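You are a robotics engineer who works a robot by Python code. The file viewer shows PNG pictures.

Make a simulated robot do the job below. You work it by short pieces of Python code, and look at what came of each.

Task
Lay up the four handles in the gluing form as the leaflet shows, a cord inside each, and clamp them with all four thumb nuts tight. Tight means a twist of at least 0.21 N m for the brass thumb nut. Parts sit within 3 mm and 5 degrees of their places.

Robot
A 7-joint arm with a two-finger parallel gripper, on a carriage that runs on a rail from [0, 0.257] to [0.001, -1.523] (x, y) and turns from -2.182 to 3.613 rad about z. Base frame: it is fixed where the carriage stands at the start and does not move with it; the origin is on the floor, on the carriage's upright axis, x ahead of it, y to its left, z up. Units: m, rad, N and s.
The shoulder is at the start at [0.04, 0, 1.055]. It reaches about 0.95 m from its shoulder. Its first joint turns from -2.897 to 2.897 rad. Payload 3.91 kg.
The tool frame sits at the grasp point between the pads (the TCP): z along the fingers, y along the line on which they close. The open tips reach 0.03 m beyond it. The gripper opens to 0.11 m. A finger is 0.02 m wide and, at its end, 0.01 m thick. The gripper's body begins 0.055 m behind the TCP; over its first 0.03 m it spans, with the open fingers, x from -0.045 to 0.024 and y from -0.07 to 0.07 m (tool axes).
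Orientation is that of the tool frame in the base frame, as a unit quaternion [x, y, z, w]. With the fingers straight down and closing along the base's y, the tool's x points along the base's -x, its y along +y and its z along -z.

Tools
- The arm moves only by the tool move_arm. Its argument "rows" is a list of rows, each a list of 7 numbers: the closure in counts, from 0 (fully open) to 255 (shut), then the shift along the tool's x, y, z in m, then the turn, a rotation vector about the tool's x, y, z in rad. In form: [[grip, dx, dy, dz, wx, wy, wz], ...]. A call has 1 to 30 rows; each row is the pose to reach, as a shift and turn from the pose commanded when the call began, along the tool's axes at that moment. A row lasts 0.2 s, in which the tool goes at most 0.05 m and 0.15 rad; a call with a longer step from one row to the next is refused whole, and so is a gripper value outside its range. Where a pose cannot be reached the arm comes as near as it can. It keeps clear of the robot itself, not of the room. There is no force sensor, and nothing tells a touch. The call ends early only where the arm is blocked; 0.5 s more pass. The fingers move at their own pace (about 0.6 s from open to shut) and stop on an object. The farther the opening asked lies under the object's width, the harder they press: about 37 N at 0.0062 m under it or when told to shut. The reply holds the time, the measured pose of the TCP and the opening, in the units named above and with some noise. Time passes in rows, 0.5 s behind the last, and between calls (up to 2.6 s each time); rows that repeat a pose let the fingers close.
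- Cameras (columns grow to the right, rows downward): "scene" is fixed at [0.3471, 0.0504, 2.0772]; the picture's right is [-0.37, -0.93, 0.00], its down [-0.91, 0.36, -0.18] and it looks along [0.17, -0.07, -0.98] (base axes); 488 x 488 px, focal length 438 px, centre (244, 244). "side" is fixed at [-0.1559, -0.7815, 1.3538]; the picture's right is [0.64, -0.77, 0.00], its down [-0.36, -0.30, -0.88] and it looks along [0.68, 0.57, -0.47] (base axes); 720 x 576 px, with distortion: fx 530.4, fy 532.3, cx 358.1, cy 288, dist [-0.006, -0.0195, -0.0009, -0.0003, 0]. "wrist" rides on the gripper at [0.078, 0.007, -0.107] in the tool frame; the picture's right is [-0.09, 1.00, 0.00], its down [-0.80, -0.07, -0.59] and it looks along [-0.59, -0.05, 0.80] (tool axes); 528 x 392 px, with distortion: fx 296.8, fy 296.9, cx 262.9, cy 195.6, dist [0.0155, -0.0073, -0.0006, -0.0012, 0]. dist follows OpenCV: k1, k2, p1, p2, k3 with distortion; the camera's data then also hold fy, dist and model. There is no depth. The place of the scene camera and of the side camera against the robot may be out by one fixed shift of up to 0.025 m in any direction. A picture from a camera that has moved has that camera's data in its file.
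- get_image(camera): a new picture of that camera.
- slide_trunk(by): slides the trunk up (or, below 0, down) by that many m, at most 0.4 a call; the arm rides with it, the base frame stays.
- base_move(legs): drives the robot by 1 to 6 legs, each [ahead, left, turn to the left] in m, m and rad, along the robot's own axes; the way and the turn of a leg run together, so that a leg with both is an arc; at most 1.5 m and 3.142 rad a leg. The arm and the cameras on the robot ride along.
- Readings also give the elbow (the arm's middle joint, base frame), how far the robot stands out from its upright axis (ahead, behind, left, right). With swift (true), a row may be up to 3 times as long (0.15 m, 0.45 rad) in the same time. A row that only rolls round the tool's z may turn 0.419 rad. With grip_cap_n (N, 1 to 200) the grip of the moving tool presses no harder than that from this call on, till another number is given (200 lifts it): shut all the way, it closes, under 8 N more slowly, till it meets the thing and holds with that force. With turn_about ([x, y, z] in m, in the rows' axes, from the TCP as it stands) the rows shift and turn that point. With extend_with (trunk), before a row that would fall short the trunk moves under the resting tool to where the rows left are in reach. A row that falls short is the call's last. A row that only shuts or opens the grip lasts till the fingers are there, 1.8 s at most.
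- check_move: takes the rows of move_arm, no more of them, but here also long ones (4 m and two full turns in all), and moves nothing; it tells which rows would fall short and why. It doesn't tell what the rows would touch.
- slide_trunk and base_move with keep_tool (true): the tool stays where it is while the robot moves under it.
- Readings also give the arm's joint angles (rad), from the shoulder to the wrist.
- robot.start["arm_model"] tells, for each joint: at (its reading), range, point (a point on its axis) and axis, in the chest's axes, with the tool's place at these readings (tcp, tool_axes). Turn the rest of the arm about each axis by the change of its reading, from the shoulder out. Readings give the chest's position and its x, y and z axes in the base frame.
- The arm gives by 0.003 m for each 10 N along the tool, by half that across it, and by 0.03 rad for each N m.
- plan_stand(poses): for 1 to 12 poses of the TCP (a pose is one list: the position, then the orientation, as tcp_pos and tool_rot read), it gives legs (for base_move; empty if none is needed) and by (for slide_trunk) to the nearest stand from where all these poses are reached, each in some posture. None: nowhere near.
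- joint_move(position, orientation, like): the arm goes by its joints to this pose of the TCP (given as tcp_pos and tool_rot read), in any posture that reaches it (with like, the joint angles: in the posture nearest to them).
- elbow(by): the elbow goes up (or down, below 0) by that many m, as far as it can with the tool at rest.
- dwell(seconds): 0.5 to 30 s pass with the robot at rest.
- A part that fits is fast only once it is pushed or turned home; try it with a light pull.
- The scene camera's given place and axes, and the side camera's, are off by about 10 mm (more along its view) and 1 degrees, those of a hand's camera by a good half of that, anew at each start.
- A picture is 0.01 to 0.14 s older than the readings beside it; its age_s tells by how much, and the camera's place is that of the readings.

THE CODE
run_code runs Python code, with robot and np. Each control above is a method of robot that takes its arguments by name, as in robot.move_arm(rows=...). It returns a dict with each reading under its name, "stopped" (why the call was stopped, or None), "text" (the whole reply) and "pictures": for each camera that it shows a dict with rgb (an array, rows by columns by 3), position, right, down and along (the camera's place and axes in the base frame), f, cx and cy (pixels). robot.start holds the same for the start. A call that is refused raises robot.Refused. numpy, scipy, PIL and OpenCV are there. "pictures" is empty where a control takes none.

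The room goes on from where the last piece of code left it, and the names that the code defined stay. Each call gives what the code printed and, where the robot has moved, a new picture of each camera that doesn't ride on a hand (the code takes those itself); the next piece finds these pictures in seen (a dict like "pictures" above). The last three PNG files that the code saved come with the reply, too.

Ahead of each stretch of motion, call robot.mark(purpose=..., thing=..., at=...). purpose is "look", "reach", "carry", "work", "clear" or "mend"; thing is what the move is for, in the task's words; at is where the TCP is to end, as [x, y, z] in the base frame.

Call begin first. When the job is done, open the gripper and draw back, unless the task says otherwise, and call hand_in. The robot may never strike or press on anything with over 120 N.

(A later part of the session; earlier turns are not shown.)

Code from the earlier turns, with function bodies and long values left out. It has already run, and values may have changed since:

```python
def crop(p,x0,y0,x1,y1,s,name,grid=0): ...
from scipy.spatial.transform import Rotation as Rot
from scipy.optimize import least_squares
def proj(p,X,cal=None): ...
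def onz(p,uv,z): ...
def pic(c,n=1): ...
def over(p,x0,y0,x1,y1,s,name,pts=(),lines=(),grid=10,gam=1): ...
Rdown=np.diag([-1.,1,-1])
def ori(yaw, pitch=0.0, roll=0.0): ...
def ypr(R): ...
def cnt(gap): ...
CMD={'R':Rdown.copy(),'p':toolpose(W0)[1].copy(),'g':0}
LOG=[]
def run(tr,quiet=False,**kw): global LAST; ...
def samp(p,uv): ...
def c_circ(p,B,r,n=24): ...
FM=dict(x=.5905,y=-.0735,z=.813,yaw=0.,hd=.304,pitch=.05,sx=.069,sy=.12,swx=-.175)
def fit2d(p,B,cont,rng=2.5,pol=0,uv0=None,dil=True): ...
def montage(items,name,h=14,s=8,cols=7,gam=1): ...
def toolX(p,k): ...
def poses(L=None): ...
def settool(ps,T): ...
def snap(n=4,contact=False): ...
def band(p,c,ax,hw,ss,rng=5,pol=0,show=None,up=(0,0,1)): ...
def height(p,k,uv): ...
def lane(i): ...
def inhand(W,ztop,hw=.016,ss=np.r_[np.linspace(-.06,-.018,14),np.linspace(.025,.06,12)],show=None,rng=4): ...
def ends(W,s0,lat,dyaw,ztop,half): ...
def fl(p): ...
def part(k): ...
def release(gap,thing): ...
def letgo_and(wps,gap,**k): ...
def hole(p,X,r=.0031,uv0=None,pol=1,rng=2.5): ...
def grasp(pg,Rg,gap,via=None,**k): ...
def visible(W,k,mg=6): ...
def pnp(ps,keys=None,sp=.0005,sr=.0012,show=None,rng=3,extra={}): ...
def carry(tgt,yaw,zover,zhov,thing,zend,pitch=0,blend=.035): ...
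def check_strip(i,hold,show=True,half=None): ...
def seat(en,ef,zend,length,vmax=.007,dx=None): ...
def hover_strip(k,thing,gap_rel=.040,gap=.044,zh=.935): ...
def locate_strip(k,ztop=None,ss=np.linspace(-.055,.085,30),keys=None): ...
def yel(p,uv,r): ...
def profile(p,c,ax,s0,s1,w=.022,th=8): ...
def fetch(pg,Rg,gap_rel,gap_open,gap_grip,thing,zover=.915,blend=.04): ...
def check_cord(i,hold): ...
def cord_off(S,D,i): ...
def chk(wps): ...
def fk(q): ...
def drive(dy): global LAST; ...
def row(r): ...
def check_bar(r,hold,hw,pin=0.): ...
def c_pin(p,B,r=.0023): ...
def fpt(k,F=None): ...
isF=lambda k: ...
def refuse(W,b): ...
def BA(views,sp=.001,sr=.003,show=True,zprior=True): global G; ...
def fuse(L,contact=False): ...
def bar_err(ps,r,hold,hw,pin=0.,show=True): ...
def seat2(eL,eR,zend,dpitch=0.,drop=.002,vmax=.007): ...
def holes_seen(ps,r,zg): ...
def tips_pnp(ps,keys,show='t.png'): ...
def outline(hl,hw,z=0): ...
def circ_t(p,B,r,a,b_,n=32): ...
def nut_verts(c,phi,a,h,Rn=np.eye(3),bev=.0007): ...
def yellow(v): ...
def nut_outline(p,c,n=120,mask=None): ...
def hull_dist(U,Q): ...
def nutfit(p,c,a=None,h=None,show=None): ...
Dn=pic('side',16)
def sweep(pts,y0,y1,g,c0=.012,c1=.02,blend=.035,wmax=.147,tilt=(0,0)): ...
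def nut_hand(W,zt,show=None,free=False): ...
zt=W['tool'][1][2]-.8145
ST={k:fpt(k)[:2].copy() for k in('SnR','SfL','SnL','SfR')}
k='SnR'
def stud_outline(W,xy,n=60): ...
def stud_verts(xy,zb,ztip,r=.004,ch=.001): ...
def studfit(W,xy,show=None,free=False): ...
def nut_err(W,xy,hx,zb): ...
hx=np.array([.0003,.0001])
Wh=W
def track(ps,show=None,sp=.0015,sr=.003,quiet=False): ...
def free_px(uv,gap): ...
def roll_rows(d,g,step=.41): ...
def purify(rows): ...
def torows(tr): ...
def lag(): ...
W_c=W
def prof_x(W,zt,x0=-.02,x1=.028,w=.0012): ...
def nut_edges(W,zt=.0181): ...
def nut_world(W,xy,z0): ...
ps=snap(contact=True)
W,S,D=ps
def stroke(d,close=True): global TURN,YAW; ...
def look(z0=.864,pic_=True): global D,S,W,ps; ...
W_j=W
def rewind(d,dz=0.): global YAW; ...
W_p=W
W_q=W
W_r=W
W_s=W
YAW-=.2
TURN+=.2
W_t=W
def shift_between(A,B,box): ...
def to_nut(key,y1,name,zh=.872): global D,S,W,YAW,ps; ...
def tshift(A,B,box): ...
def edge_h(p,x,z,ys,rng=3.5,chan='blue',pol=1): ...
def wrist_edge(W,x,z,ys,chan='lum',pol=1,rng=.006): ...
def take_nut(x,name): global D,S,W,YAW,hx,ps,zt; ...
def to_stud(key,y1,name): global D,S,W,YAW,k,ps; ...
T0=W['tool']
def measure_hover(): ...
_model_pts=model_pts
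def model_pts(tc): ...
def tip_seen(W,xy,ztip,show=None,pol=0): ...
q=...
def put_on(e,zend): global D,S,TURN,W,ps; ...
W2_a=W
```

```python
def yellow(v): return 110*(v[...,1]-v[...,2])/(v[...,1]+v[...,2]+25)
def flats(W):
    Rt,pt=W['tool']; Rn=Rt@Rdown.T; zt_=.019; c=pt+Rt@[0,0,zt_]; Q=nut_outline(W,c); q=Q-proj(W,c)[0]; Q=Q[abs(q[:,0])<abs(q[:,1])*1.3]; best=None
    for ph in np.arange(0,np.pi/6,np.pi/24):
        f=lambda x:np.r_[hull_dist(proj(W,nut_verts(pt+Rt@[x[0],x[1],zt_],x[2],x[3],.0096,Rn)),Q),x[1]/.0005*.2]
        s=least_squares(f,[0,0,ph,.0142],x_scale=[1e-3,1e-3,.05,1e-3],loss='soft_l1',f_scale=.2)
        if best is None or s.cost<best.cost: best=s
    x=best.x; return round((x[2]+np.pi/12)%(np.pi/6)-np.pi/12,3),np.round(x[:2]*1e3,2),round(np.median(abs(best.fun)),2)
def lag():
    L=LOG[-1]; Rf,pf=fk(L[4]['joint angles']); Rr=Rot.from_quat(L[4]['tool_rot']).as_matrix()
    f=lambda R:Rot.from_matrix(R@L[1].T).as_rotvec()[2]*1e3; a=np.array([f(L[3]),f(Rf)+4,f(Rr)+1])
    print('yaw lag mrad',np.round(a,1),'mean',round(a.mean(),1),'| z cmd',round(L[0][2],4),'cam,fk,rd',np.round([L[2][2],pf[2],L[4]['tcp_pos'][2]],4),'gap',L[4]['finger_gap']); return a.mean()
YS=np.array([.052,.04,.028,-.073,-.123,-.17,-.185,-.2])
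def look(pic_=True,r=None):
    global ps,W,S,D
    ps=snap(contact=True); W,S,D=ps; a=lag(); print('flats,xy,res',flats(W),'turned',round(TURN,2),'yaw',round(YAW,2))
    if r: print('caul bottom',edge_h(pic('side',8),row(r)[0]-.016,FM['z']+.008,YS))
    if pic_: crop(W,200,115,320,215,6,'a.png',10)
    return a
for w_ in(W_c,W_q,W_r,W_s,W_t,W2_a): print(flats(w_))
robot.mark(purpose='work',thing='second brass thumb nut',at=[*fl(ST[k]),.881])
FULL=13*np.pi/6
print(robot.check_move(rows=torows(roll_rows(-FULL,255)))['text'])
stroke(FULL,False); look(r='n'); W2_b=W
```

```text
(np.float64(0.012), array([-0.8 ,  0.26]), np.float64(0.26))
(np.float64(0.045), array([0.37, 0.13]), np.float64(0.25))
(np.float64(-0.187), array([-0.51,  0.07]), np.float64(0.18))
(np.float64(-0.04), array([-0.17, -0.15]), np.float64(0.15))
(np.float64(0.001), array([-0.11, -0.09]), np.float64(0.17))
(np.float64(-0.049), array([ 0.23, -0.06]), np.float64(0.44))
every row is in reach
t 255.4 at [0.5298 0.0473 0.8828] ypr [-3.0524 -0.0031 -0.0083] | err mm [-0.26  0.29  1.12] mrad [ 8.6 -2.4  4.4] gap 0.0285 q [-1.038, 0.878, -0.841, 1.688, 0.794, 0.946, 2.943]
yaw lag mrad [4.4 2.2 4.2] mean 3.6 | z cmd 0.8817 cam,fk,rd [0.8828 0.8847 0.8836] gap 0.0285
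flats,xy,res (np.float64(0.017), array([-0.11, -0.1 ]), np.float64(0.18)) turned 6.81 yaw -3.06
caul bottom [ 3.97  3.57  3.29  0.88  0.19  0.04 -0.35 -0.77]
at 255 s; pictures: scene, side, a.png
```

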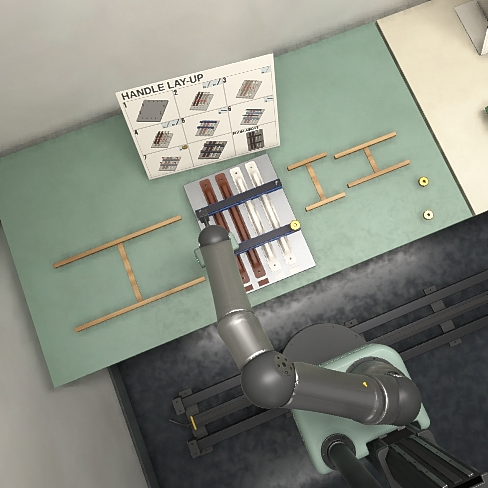

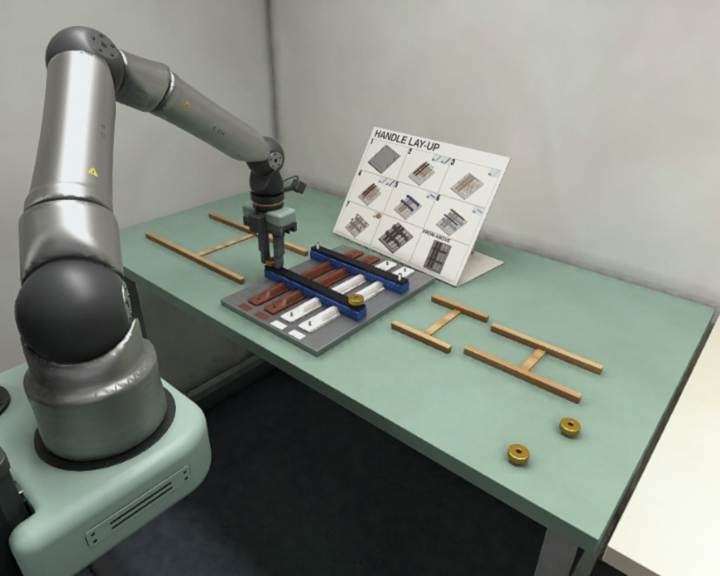

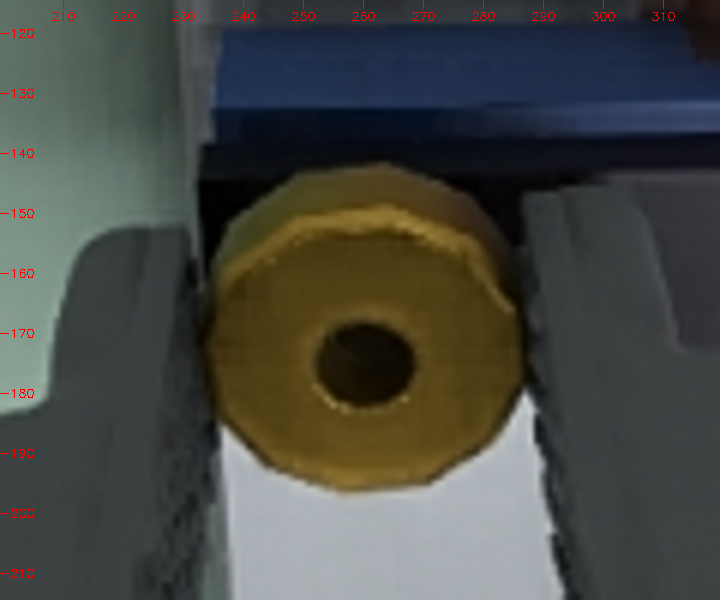

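```python
rewind(FULL,.0008); look(False)
stroke(FULL); look(r='n'); W2_c=W
```

```text
t 259.8 at [0.5279 0.0476 0.8832] ypr [-2.5213 -0.0007 -0.0022] | err mm [-2.18  0.64  0.66] mrad [ 2.2  0.7 11.9] gap 0.0407 q [0.052, 0.838, 0.75, 1.682, -0.696, 0.909, -2.777]
yaw lag mrad [11.9 11.1 10.2] mean 11.1 | z cmd 0.8825 cam,fk,rd [0.8832 0.8852 0.8847] gap 0.0407
flats,xy,res (np.float64(0.024), array([0.6 , 0.98]), np.float64(0.26)) turned 6.81 yaw 3.75
t 264.4 at [0.5295 0.048  0.8831] ypr [-3.0483 -0.0026 -0.0055] | err mm [-0.59  1.06  0.64] mrad [ 5.7 -2.1  8.5] gap 0.0288 q [-1.03, 0.869, -0.822, 1.688, 0.775, 0.937, 2.951]
yaw lag mrad [8.5 9.5 8.2] mean 8.7 | z cmd 0.8825 cam,fk,rd [0.8831 0.8845 0.8847] gap 0.0288
flats,xy,res (np.float64(-0.111), array([ 1.44, -0.08]), np.float64(0.27)) turned 13.61 yaw -3.06
caul bottom [ 3.21  2.41  2.45  0.73  0.19  0.06 -0.22 -0.62]
at 264 s; pictures: scene, side, a.png
```

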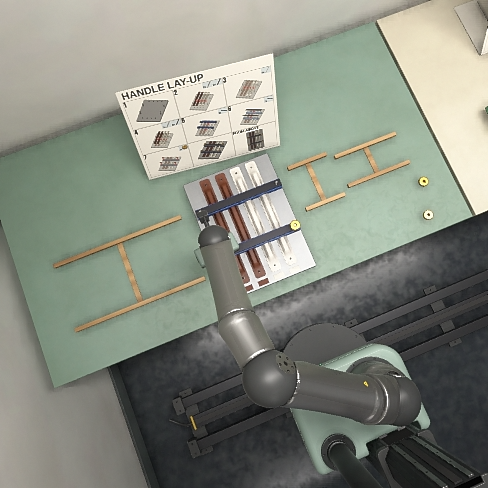

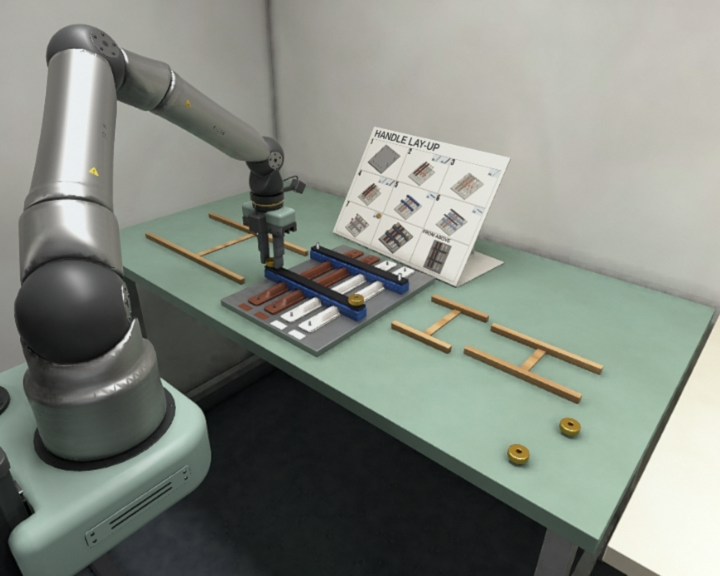

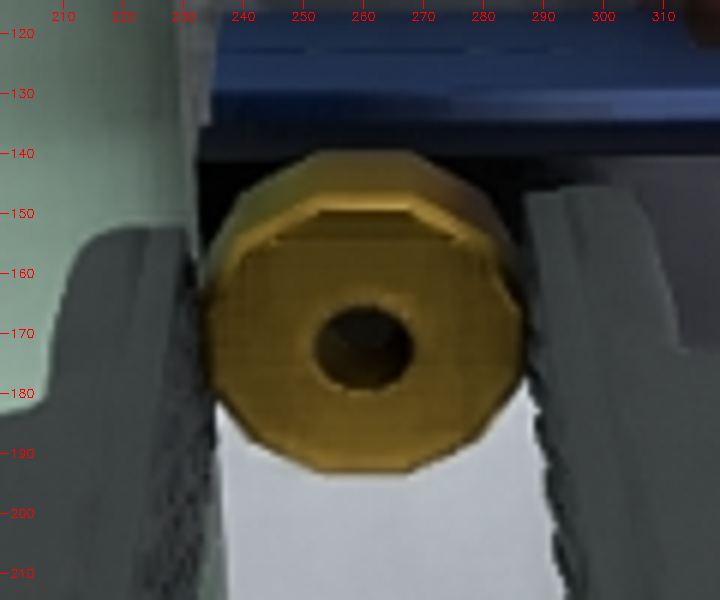

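```python
robot.mark(purpose='mend',thing='second brass thumb nut',at=fl(CMD['p']))
run(roll_rows(FULL,255),grip_cap_n=37); YAW+=FULL; TURN=11.6-FULL
look(r='n'); W2_d=W
montage([(w_,'',np.array([260,174])) for w_ in(W2_a,W2_b,W2_c,W2_d)],'m.png',h=12,s=13,cols=4,gam=.45)
```

```text
t 268.6 at [0.5286 0.0465 0.8842] ypr [-2.525  -0.0008 -0.0053] | err mm [-1.51 -0.54  1.68] mrad [4.8 2.4 8.2] gap 0.0286 q [0.056, 0.836, 0.752, 1.682, -0.693, 0.909, -2.777]
yaw lag mrad [8.2 6.6 6.4] mean 7.1 | z cmd 0.8825 cam,fk,rd [0.8842 0.8866 0.8854] gap 0.0286
flats,xy,res (np.float64(-0.149), array([ 1.49, -0.2 ]), np.float64(0.42)) turned 4.79 yaw 3.75
caul bottom [ 4.35  3.32  3.27  0.56  0.17 -0.09 -0.5  -0.83]
at 269 s; pictures: scene, side, a.png, m.png
```

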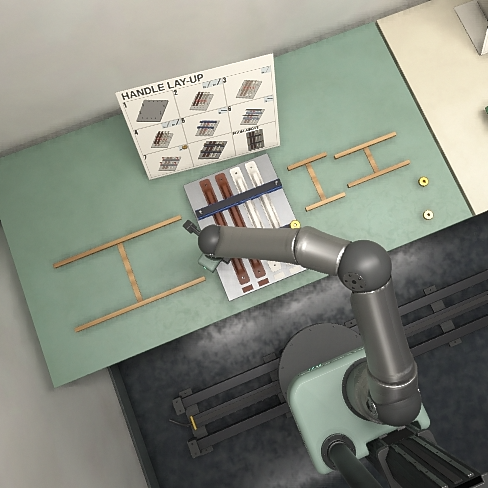

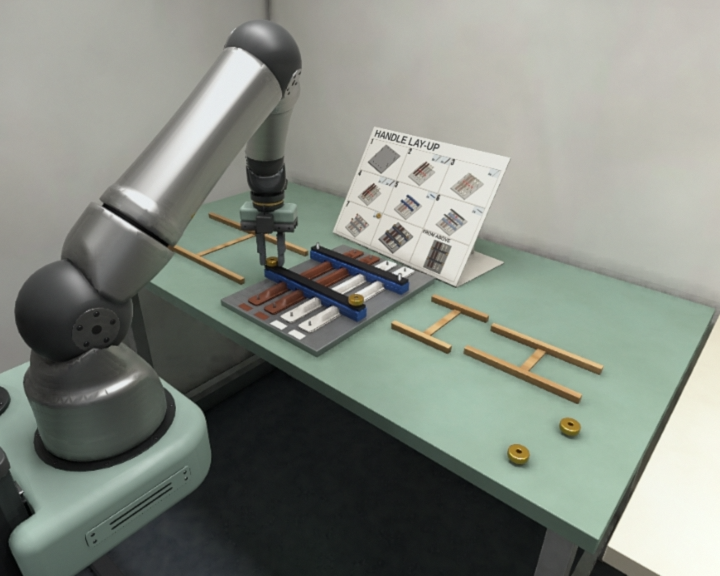

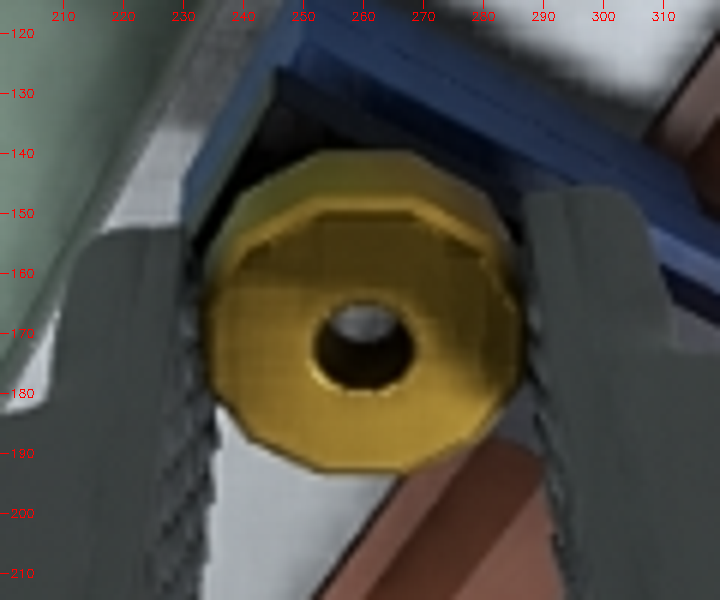

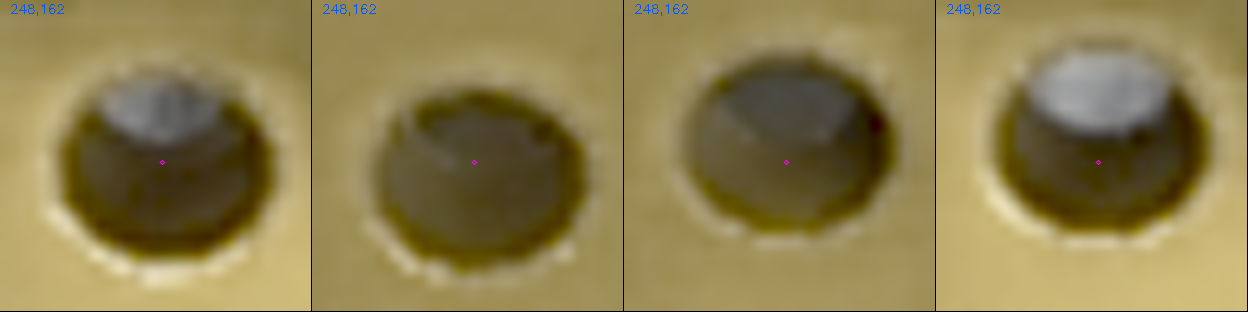

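```python
NUTA={'SnR':.315}; NUTA['SnL']=(YAW+.007-.135)%(np.pi/6); CXY={'SnR':np.array([.5305,-.193]),'SnL':CMD['p'][:2]+[.0004,.0002]}
def to_seated(key,y1,z,name,purpose='reach',close=True,cap=30):
    global YAW,k
    k=key; y1=y1+((NUTA[k]-.005-y1+np.pi/12)%(np.pi/6)-np.pi/12); g=cnt(.046); pg=np.array([*CXY[k],z])
    robot.mark(purpose=purpose,thing=name,at=fl(pg))
    tr=[(CMD['p'].copy(),CMD['R'],g)]+sweep([[*CMD['p'][:2],.912],[*CXY[k],.912],pg],YAW,y1,g,c0=.0,c1=.002,blend=.022)
    if close: tr+=[(pg,ori(y1),g),(pg,ori(y1),255)]
    print('rows',len(tr),'yaw',y1,'lowest over the nuts',min([t[0][2] for t in tr if np.linalg.norm(t[0][:2]-CMD['p'][:2])>.004 and np.linalg.norm(t[0][:2]-pg[:2])>.004]))
    return tr,y1
tr,y1=to_seated('SnR',-.21,.8805,'first brass thumb nut','mend',close=False)
for t in tr: print(t[0],round(ypr(t[1])[0],3),t[2])
```

```text
rows 32 yaw -0.21359877559829885 lowest over the nuts 0.909729466002173
[0.5301 0.047  0.8825] -2.533 148
[0.5301 0.047  0.8884] -2.613 148
[0.5301 0.047  0.8981] -2.749 148
[0.5301 0.0444 0.9073] -2.885 148
[0.5301 0.0361 0.9118] -3.021 148
[0.5301 0.0263 0.912 ] 3.127 148
[0.5301 0.0166 0.912 ] 2.991 148
[0.5302 0.0069 0.912 ] 2.855 148
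[ 0.5302 -0.0029  0.912 ] 2.719 148
[ 0.5302 -0.0126  0.912 ] 2.583 148
[ 0.5302 -0.0223  0.912 ] 2.447 148
[ 0.5302 -0.032   0.912 ] 2.312 148
[ 0.5302 -0.0418  0.912 ] 2.176 148
[ 0.5303 -0.0515  0.912 ] 2.04 148
[ 0.5303 -0.0612  0.912 ] 1.904 148
[ 0.5303 -0.071   0.912 ] 1.768 148
[ 0.5303 -0.0807  0.912 ] 1.632 148
[ 0.5303 -0.0904  0.912 ] 1.497 148
[ 0.5303 -0.1002  0.912 ] 1.361 148
[ 0.5304 -0.1099  0.912 ] 1.225 148
[ 0.5304 -0.1196  0.912 ] 1.089 148
[ 0.5304 -0.1293  0.912 ] 0.953 148
[ 0.5304 -0.1391  0.912 ] 0.817 148
[ 0.5304 -0.1488  0.912 ] 0.681 148
[ 0.5304 -0.1585  0.912 ] 0.546 148
[ 0.5305 -0.1683  0.912 ] 0.41 148
[ 0.5305 -0.178   0.912 ] 0.274 148
[ 0.5305 -0.1873  0.9097] 0.138 148
[ 0.5305 -0.1925  0.9018] 0.002 148
[ 0.5305 -0.193   0.8921] -0.134 148
[ 0.5305 -0.193   0.8836] -0.214 148
[ 0.5305 -0.193   0.8805] -0.214 148
at 269 s; pictures: none, as the robot has not moved
```

```python
tr,y1=to_seated('SnR',.31,.8805,'first brass thumb nut','mend')
run(tr); YAW=y1; TURN=0
look(r='n'); Dq=pic('side',12)
```

```text
rows 29 yaw 0.31 lowest over the nuts 0.9102374626569558
t 275.5 at [ 0.531  -0.1923  0.8805] ypr [ 0.3154 -0.0013  0.0062] | err mm [ 0.5   0.7  -0.04] mrad [5.5 3.2 5.4] gap 0.0285 q [-0.026, 0.588, -0.017, 1.901, 0.028, 0.654, -0.321]
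yaw lag mrad [5.4 4.6 4.2] mean 4.7 | z cmd 0.8805 cam,fk,rd [0.8805 0.8822 0.8809] gap 0.0285
flats,xy,res (np.float64(-0.025), array([ 0.23, -0.07]), np.float64(0.16)) turned 0 yaw 0.31
caul bottom [ 4.84  3.47  3.32  0.88  0.27  0.01 -0.53 -0.9 ]
at 276 s; pictures: scene, side, a.png
```

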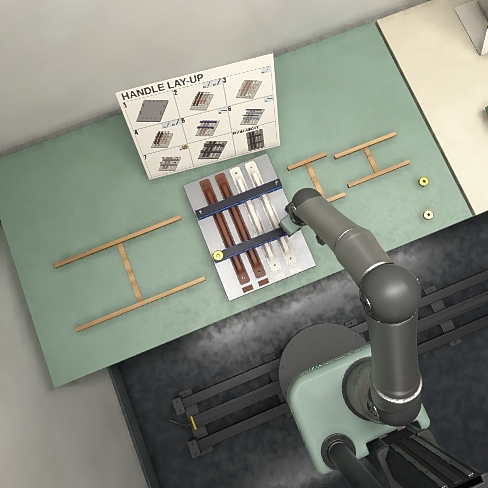

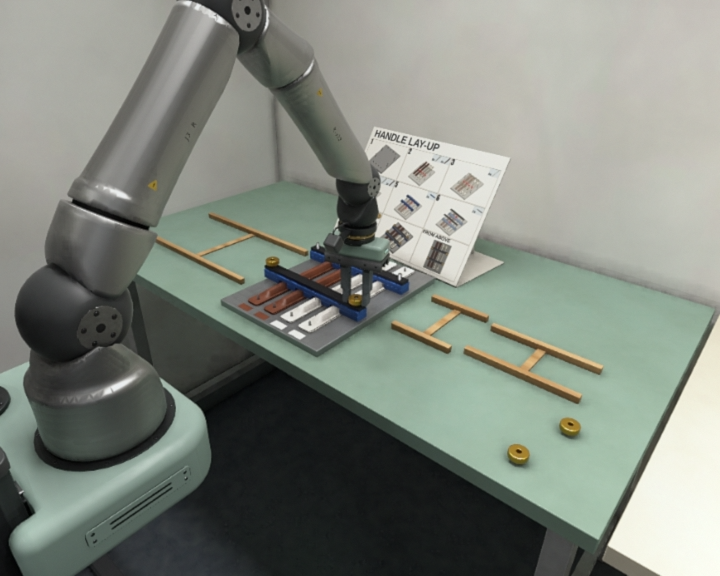

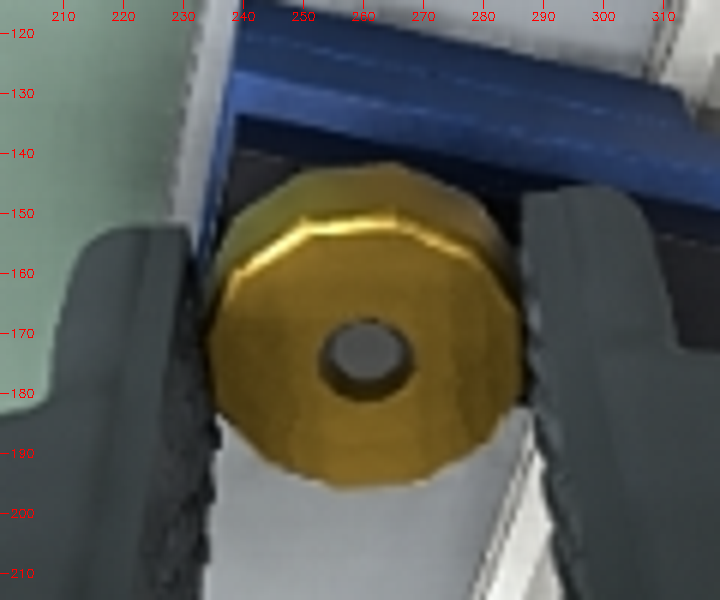

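```python
run(roll_rows(1.8,255)); YAW+=1.8; TURN-=1.8
look(r='n'); Dq2=pic('side',12)
print(tshift(Dq,Dq2,(260,271,274,282)))
```

```text
t 277.1 at [ 0.5302 -0.1918  0.8812] ypr [2.1167 0.005  0.0034] | err mm [-0.29  1.22  0.67] mrad [2.5 5.5 6.7] gap 0.0285 q [0.307, 0.628, 0.408, 1.899, -0.367, 0.695, -1.798]
yaw lag mrad [ 6.7 10.1  8.7] mean 8.5 | z cmd 0.8805 cam,fk,rd [0.8812 0.8818 0.8813] gap 0.0285
flats,xy,res (np.float64(-0.033), array([ 0.15, -0.08]), np.float64(0.23)) turned -1.8 yaw 2.11
caul bottom [ 2.52  1.51  1.1  -0.14 -0.67  0.03 -0.34 -0.59]
(0.993, array([-0.07,  0.54]))
at 277 s; pictures: scene, side, a.png
```

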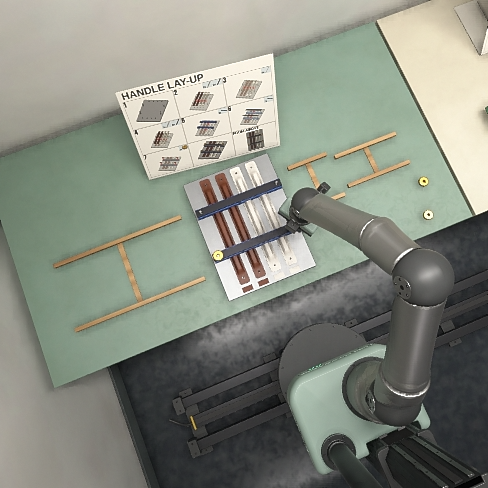

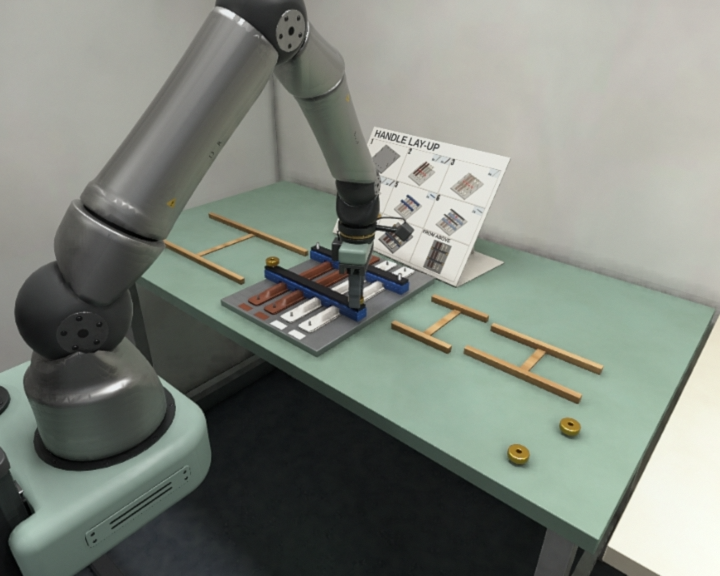

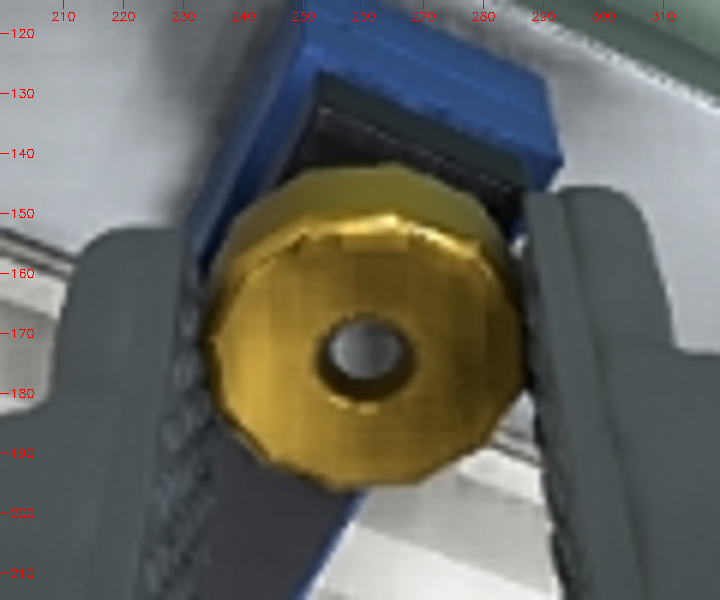

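```python
print(robot.check_move(rows=torows(roll_rows(1.5,255)))['text'])
run(roll_rows(1.5,255)); YAW+=1.5; TURN-=1.5
look(r='n'); Dq3=pic('side',12)
for p in(Dn,Dq,Dq2,Dq3): print(edge_h(p,row('n')[0]-.016,FM['z']+.008,np.array([.056,.048,.04,.032,.024])), edge_h(p,row('f')[0]-.016,FM['z']+.008,np.array([.056,.048,.04,.032,.024])))
montage([(p,n_,np.array([276,272])) for p,n_ in((Dn,'level'),(Dq,'tilted'),(Dq3,'now'))],'m.png',h=18,s=12,cols=3,gam=.7)
```

```text
every row is in reach
t 278.7 at [ 0.53   -0.1923  0.8811] ypr [-2.6678 -0.0049 -0.0023] | err mm [-0.49  0.68  0.63] mrad [ 4.3 -3.4  5.4] gap 0.0285 q [0.625, 0.773, 0.843, 1.906, -0.782, 0.827, -2.971]
yaw lag mrad [5.4 7.2 7. ] mean 6.5 | z cmd 0.8805 cam,fk,rd [0.8811 0.8816 0.8818] gap 0.0285
flats,xy,res (np.float64(-0.04), array([-0.  ,  0.16]), np.float64(0.14)) turned -3.3 yaw 3.61
caul bottom [-0.39  0.2  -0.65 -0.94 -0.68 -0.06 -0.1  -0.93]
[-1.15 -0.31 -0.1   0.14 -1.14] [-1.23  0.46  0.82 -1.15 -0.96]
[4.12 4.45 3.5  3.3  2.01] [-0.62 -0.74 -0.74 -0.82 -1.13]
[1.98 1.94 1.31 1.18 0.06] [-0.64 -0.79 -0.6  -0.68 -1.21]
[-1.04 -0.15  0.15  0.3  -0.91] [ 0.19 -0.38 -0.24 -0.23 -0.86]
at 279 s; pictures: scene, side, a.png, m.png
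```

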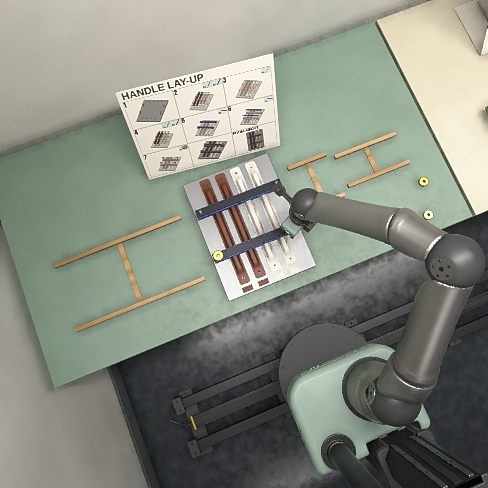

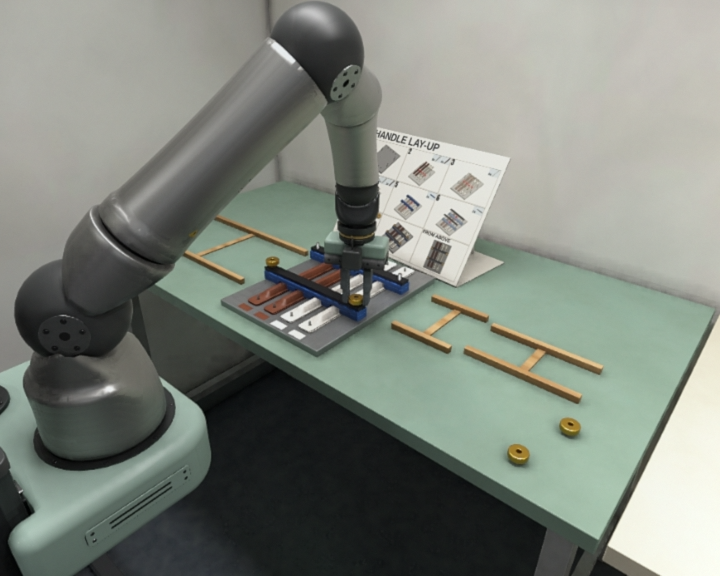

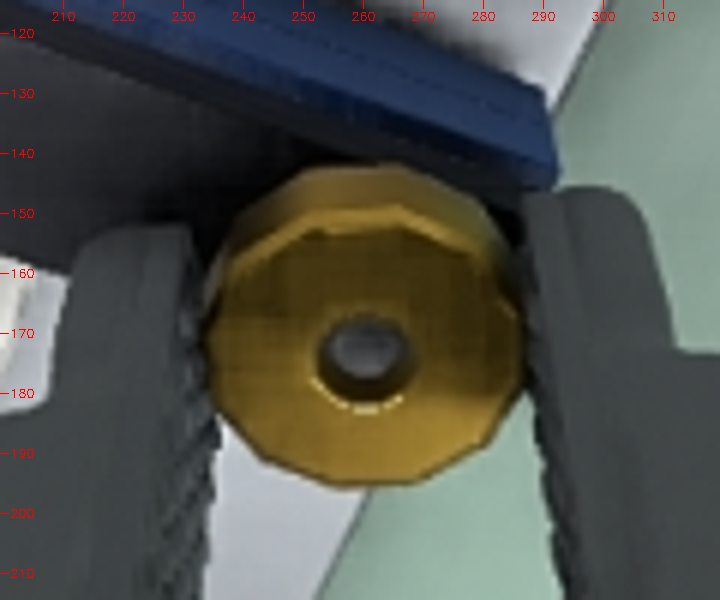

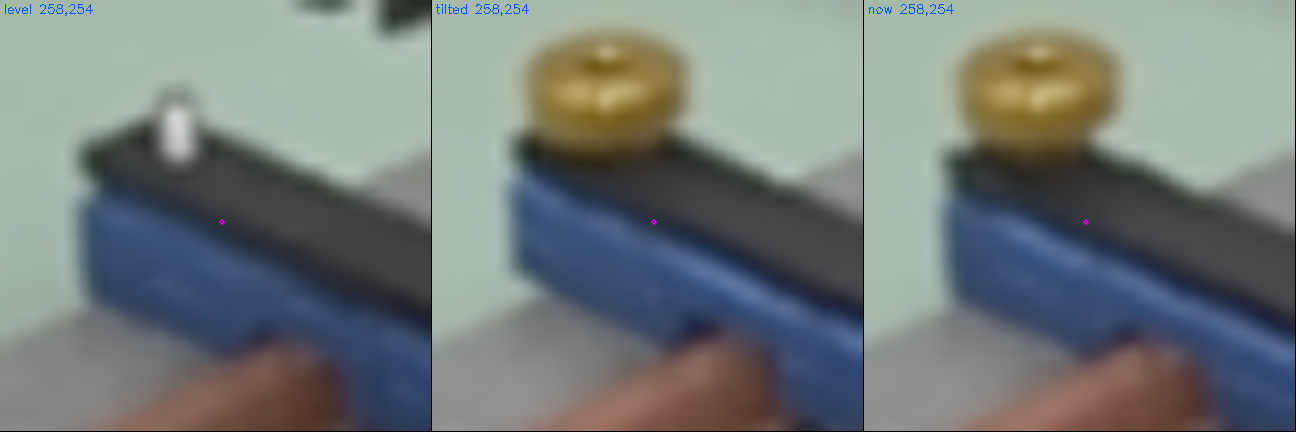

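```python
W_ref=W; NUTA['SnR']=3.60%(np.pi/6)
tr,y1=to_seated('SnL',3.62,.8822,'second brass thumb nut','reach')
run(tr,grip_cap_n=30); YAW=y1; TURN=5.2
look(False)
robot.mark(purpose='work',thing='second brass thumb nut',at=[*fl(ST[k]),.881])
stroke(YAW+3.04,False); look(r='n'); W2_e=W
```

```text
rows 15 yaw 3.617 lowest over the nuts 0.9088854951909068
t 282.5 at [0.5282 0.047  0.8825] ypr [-2.6592 -0.0012  0.0001] | err mm [-2.26 -0.24  0.3 ] mrad [ 0.4 -1.2  7. ] gap 0.0288 q [0.152, 0.923, 0.92, 1.686, -0.862, 0.988, -2.532]
yaw lag mrad [7.  6.8 8.3] mean 7.4 | z cmd 0.8822 cam,fk,rd [0.8825 0.8839 0.8837] gap 0.0288
flats,xy,res (np.float64(0.037), array([ 0.48, -0.18]), np.float64(0.26)) turned 5.2 yaw 3.62
t 286.9 at [0.5274 0.0475 0.8813] ypr [-3.0345  0.0013 -0.0089] | err mm [-3.14  0.3  -0.93] mrad [8.7 2.2 5.5] gap 0.0287 q [-0.984, 0.84, -0.752, 1.686, 0.714, 0.911, 2.978]
yaw lag mrad [5.5 3.4 5.4] mean 4.8 | z cmd 0.8822 cam,fk,rd [0.8813 0.8836 0.882 ] gap 0.0287
flats,xy,res (np.float64(0.104), array([ 0.69, -0.37]), np.float64(0.29)) turned 11.86 yaw -3.04
caul bottom [-0.71  0.05 -0.93 -0.55 -0.61  0.14 -0.17 -0.59]
at 287 s; pictures: scene, side, a.png
```

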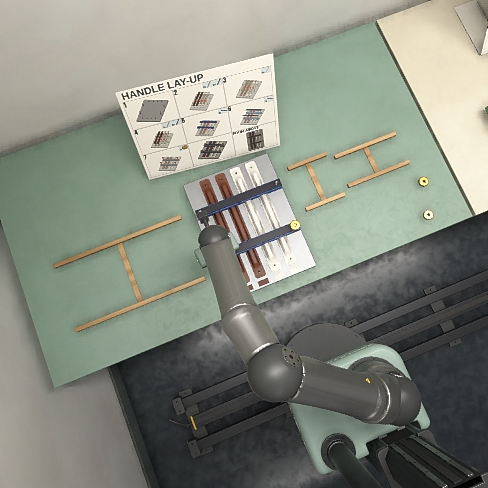

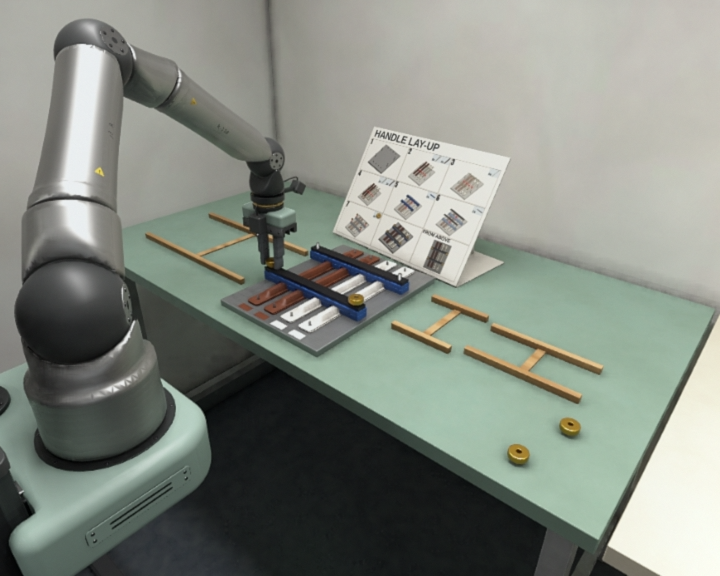

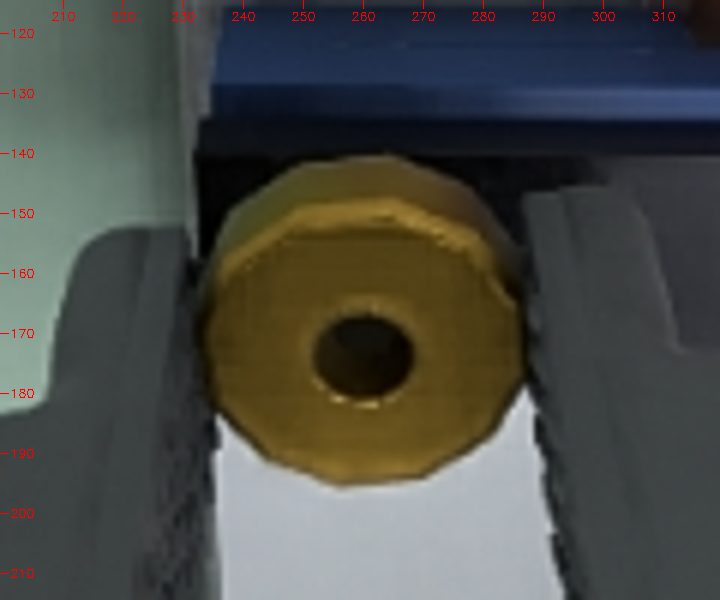

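```python
rewind(FULL+.03,-.0013); look(False)
stroke(6.7); look(r='n'); W2_f=W
```

```text
t 292.2 at [0.5286 0.0461 0.8826] ypr [-2.4797 -0.0007 -0.0001] | err mm [-1.86 -1.1   1.75] mrad [ 0.5 -0.5  6.7] gap 0.0406 q [0.11, 0.881, 0.841, 1.686, -0.787, 0.944, -2.763]
yaw lag mrad [6.7 8.5 7.6] mean 7.6 | z cmd 0.8809 cam,fk,rd [0.8826 0.8838 0.8832] gap 0.0406
flats,xy,res (np.float64(-0.032), array([ 0.45, -0.09]), np.float64(0.28)) turned 11.86 yaw 3.8
t 297.3 at [0.5288 0.048  0.8812] ypr [-2.8957 -0.0033 -0.0052] | err mm [-1.66  0.84  0.28] mrad [ 5.8 -2.   7.5] gap 0.0286 q [-0.96, 0.822, -0.707, 1.688, 0.67, 0.885, 2.869]
yaw lag mrad [7.5 8.3 5.1] mean 7.0 | z cmd 0.8809 cam,fk,rd [0.8812 0.8829 0.8816] gap 0.0286
flats,xy,res (np.float64(-0.018), array([ 0.39, -0.07]), np.float64(0.21)) turned 18.56 yaw -2.9
caul bottom [-0.77 -0.09 -0.51 -0.4  -0.49  0.22 -0.12 -0.47]
at 297 s; pictures: scene, side, a.png
```

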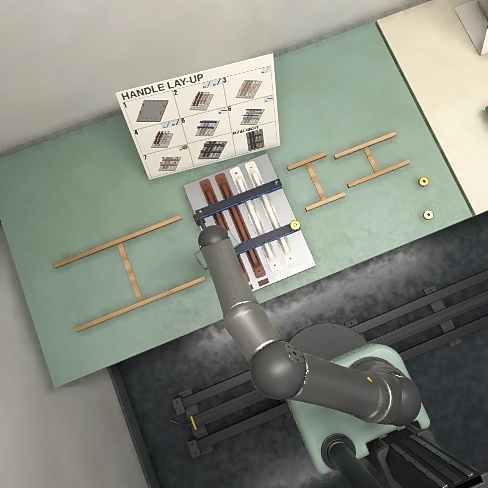

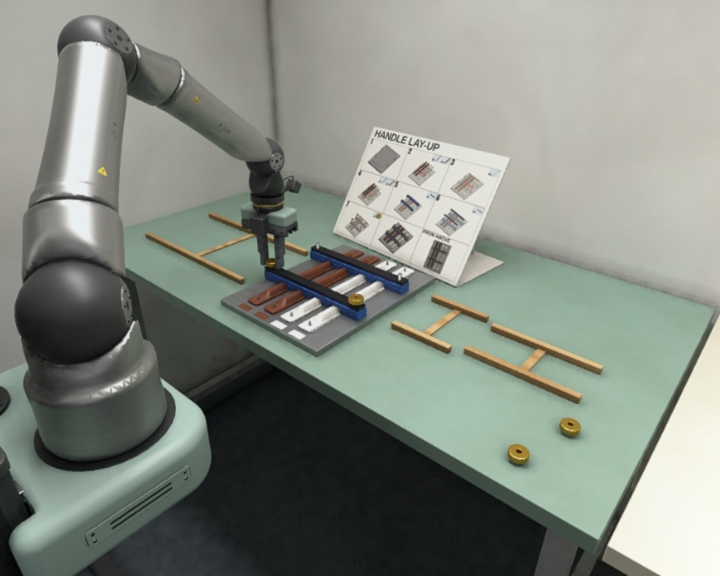

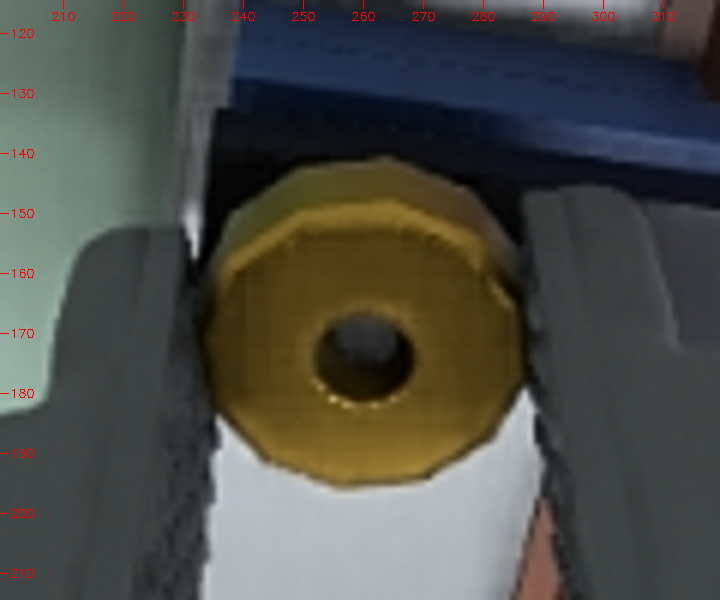

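```python
rewind(FULL-.03,-.001); look(False); W2_g=W
def tip_gap(W):
    """distance, in the picture, from the stud tip's far edge to the nut's far outline (px)"""
    ys=np.arange(160,203,.05); best=None
    c=nut_outline(W,W['tool'][1]+W['tool'][0]@[0,0,.019]); u0=(c[:,0].max()+c[:,0].min())/2+.3
    uv=np.stack(np.broadcast_arrays(u0+np.linspace(-1.5,1.5,7)[None,:]+.07*(ys[:,None]-175),ys[:,None]),-1); v=samp(W,uv).mean(1)
    def ed(sig,a,b,sg):
        g=sg*(sig[20:]-sig[:-20]); t=ys[10:-10]; gm=np.where((t>a)&(t<b),g,-99); j=gm.argmax(); w=np.clip(g-.6*g[j],0,None)*(abs(t-t[j])<1.3); return (w*t).sum()/w.sum()
    far=ed(yellow(v),190,201,-1); tip=ed(v[:,2],far-27,far-15,-1); return round(far,2),round(tip,2),round(far-tip,2)
for nm,t_ in(('W_b',0),('W_d',5.76),('W_e',11.5),('W_f',11.5),('W_g',16.8),('W_h',17.6),('W_i',18.4),('W_j',18.4),('W_k',19.2),('W_l',20.5),('W_m',21.8),('W_n',23.1),('W_o',24.5),('W_p',24.5),('W_q',25.8),('W_r',26.6),('W_t',27),('W_u',27),('W_ref','contact'),('W2_a',0),('W2_d',5.2),('W2_e',11.9),('W2_f',18.6),('W2_g',18.6)):
    print(nm,t_,tip_gap(globals()[nm]))
montage([(w_,n_,np.array([260,174])) for w_,n_ in((W_j,'18.4'),(W_p,'24.5'),(W_ref,'contact'),(W2_g,'now'))],'m.png',h=12,s=13,cols=4,gam=.55)
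```

```text
t 302.4 at [0.5271 0.0482 0.8805] ypr [-2.4096 -0.0065 -0.001 ] | err mm [-3.35  1.    0.6 ] mrad [ 5.1 -4.2  0.1] gap 0.0404 q [0.117, 0.888, 0.853, 1.689, -0.801, 0.946, -2.822]
yaw lag mrad [0.1 1.2 1.1] mean 0.8 | z cmd 0.8799 cam,fk,rd [0.8805 0.8827 0.8819] gap 0.0404
flats,xy,res (np.float64(0.03), array([0.58, 1.02]), np.float64(0.33)) turned 18.56 yaw 3.87
W_b 0 (np.float64(196.28), np.float64(181.18), np.float64(15.1))
W_d 5.76 (np.float64(198.17), np.float64(176.38), np.float64(21.79))
W_e 11.5 (np.float64(198.19), np.float64(170.57), np.float64(27.62))
W_f 11.5 (np.float64(197.02), np.float64(169.73), np.float64(27.29))
W_g 16.8 (np.float64(197.33), np.float64(177.53), np.float64(19.8))
W_h 17.6 (np.float64(196.92), np.float64(181.94), np.float64(14.98))
W_i 18.4 (np.float64(196.18), np.float64(177.25), np.float64(18.93))
W_j 18.4 (np.float64(196.48), np.float64(177.55), np.float64(18.93))
W_k 19.2 (np.float64(197.46), np.float64(177.48), np.float64(19.99))
W_l 20.5 (np.float64(196.31), np.float64(177.74), np.float64(18.56))
W_m 21.8 (np.float64(196.41), np.float64(177.8), np.float64(18.61))
W_n 23.1 (np.float64(196.44), np.float64(177.91), np.float64(18.54))
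W_o 24.5 (np.float64(195.56), np.float64(178.06), np.float64(17.51))
W_p 24.5 (np.float64(194.99), np.float64(177.22), np.float64(17.76))
W_q 25.8 (np.float64(196.04), np.float64(177.23), np.float64(18.81))
W_r 26.6 (np.float64(196.32), np.float64(178.72), np.float64(17.6))
W_t 27 (np.float64(195.57), np.float64(178.34), np.float64(17.23))
W_u 27 (np.float64(195.57), np.float64(178.3), np.float64(17.27))
W_ref contact (np.float64(195.39), np.float64(177.32), np.float64(18.07))
W2_a 0 (np.float64(195.48), np.float64(172.42), np.float64(23.06))
W2_d 5.2 (np.float64(193.45), np.float64(171.4), np.float64(22.05))
W2_e 11.9 (np.float64(194.85), np.float64(167.19), np.float64(27.66))
W2_f 18.6 (np.float64(195.14), np.float64(174.59), np.float64(20.55))
W2_g 18.6 (np.float64(195.28), np.float64(174.7), np.float64(20.57))
at 302 s; pictures: scene, side, m.png
```

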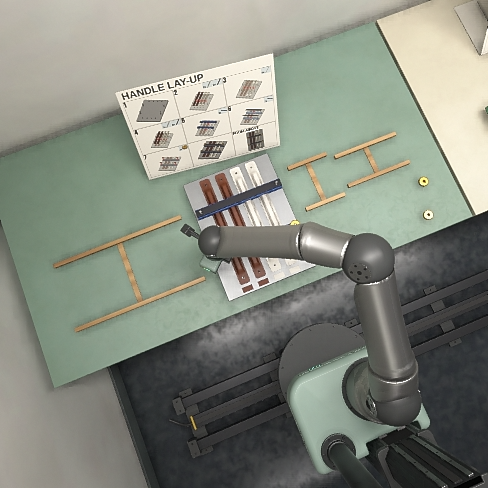

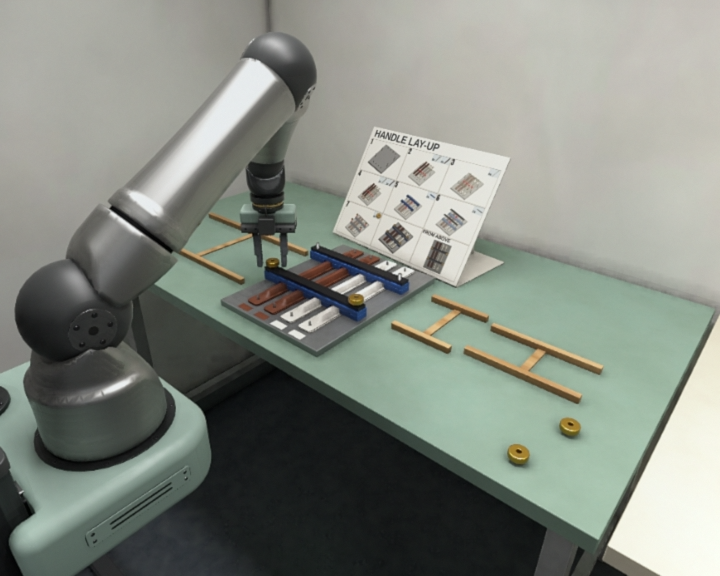

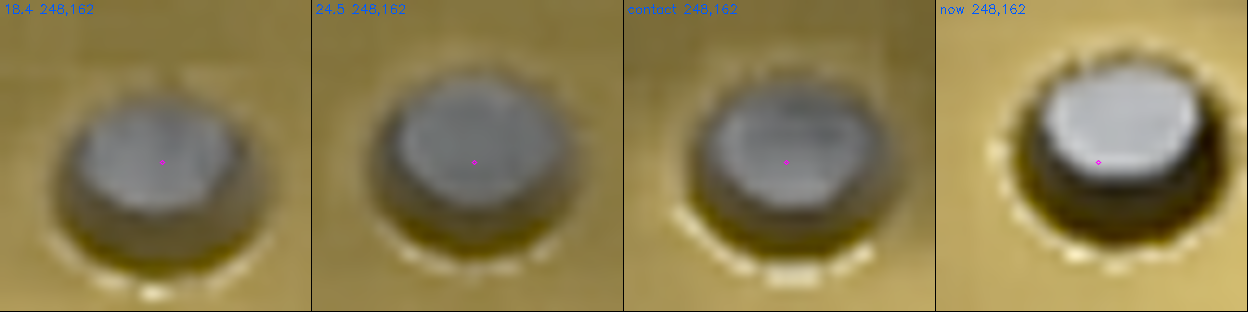

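```python
Dq4=pic('side',16)
def nut_side(p,xy,z0,show=None):
    c=np.array([*xy,z0]); Q=nut_outline(p,c); q=Q-proj(p,c)[0]; Q=Q[(q[:,1]<0)&(abs(q[:,0])<4.5)]
    f=lambda x:hull_dist(proj(p,nut_verts(np.array([*xy,x[0]]),0,.0142,.0096)),Q)
    s=least_squares(f,[z0],x_scale=[1e-3],loss='soft_l1',f_scale=.2); return round(s.x[0],4),len(Q)
print('shift of left nut',tshift(Dq3,Dq4,(267,255,278,266)))
for nm,p in(('Dq',Dq),('Dq3',Dq3),('now',Dq4)): print(nm,'left',nut_side(p,ST['SnL'],.864),'right',nut_side(p,ST['SnR'],.862))
montage([(p,n_,np.array([272,264])) for p,n_ in((Dq3,'4.7'),(Dq4,'now'))]+[(Dq4,'right',np.array([355,301]))],'m.png',h=12,s=18,cols=3,gam=.7)
montage([(w_,n_,np.array([260,160])) for w_,n_ in((W2_a,'0'),(W2_d,'4.7'),(W2_g,'now'),(W2_b,'6.8'),(W2_c,'11.6'),(W2_e,'11.9'))],'a.png',h=44,s=5,cols=3,gam=.6)
```

```text
shift of left nut (0.927, array([0.51, 1.31]))
Dq left (np.float64(0.8619), 34) right (np.float64(0.8592), 33)
Dq3 left (np.float64(0.8618), 34) right (np.float64(0.8595), 32)
now left (np.float64(0.8613), 39) right (np.float64(0.86), 31)
at 302 s; pictures: m.png, a.png
```

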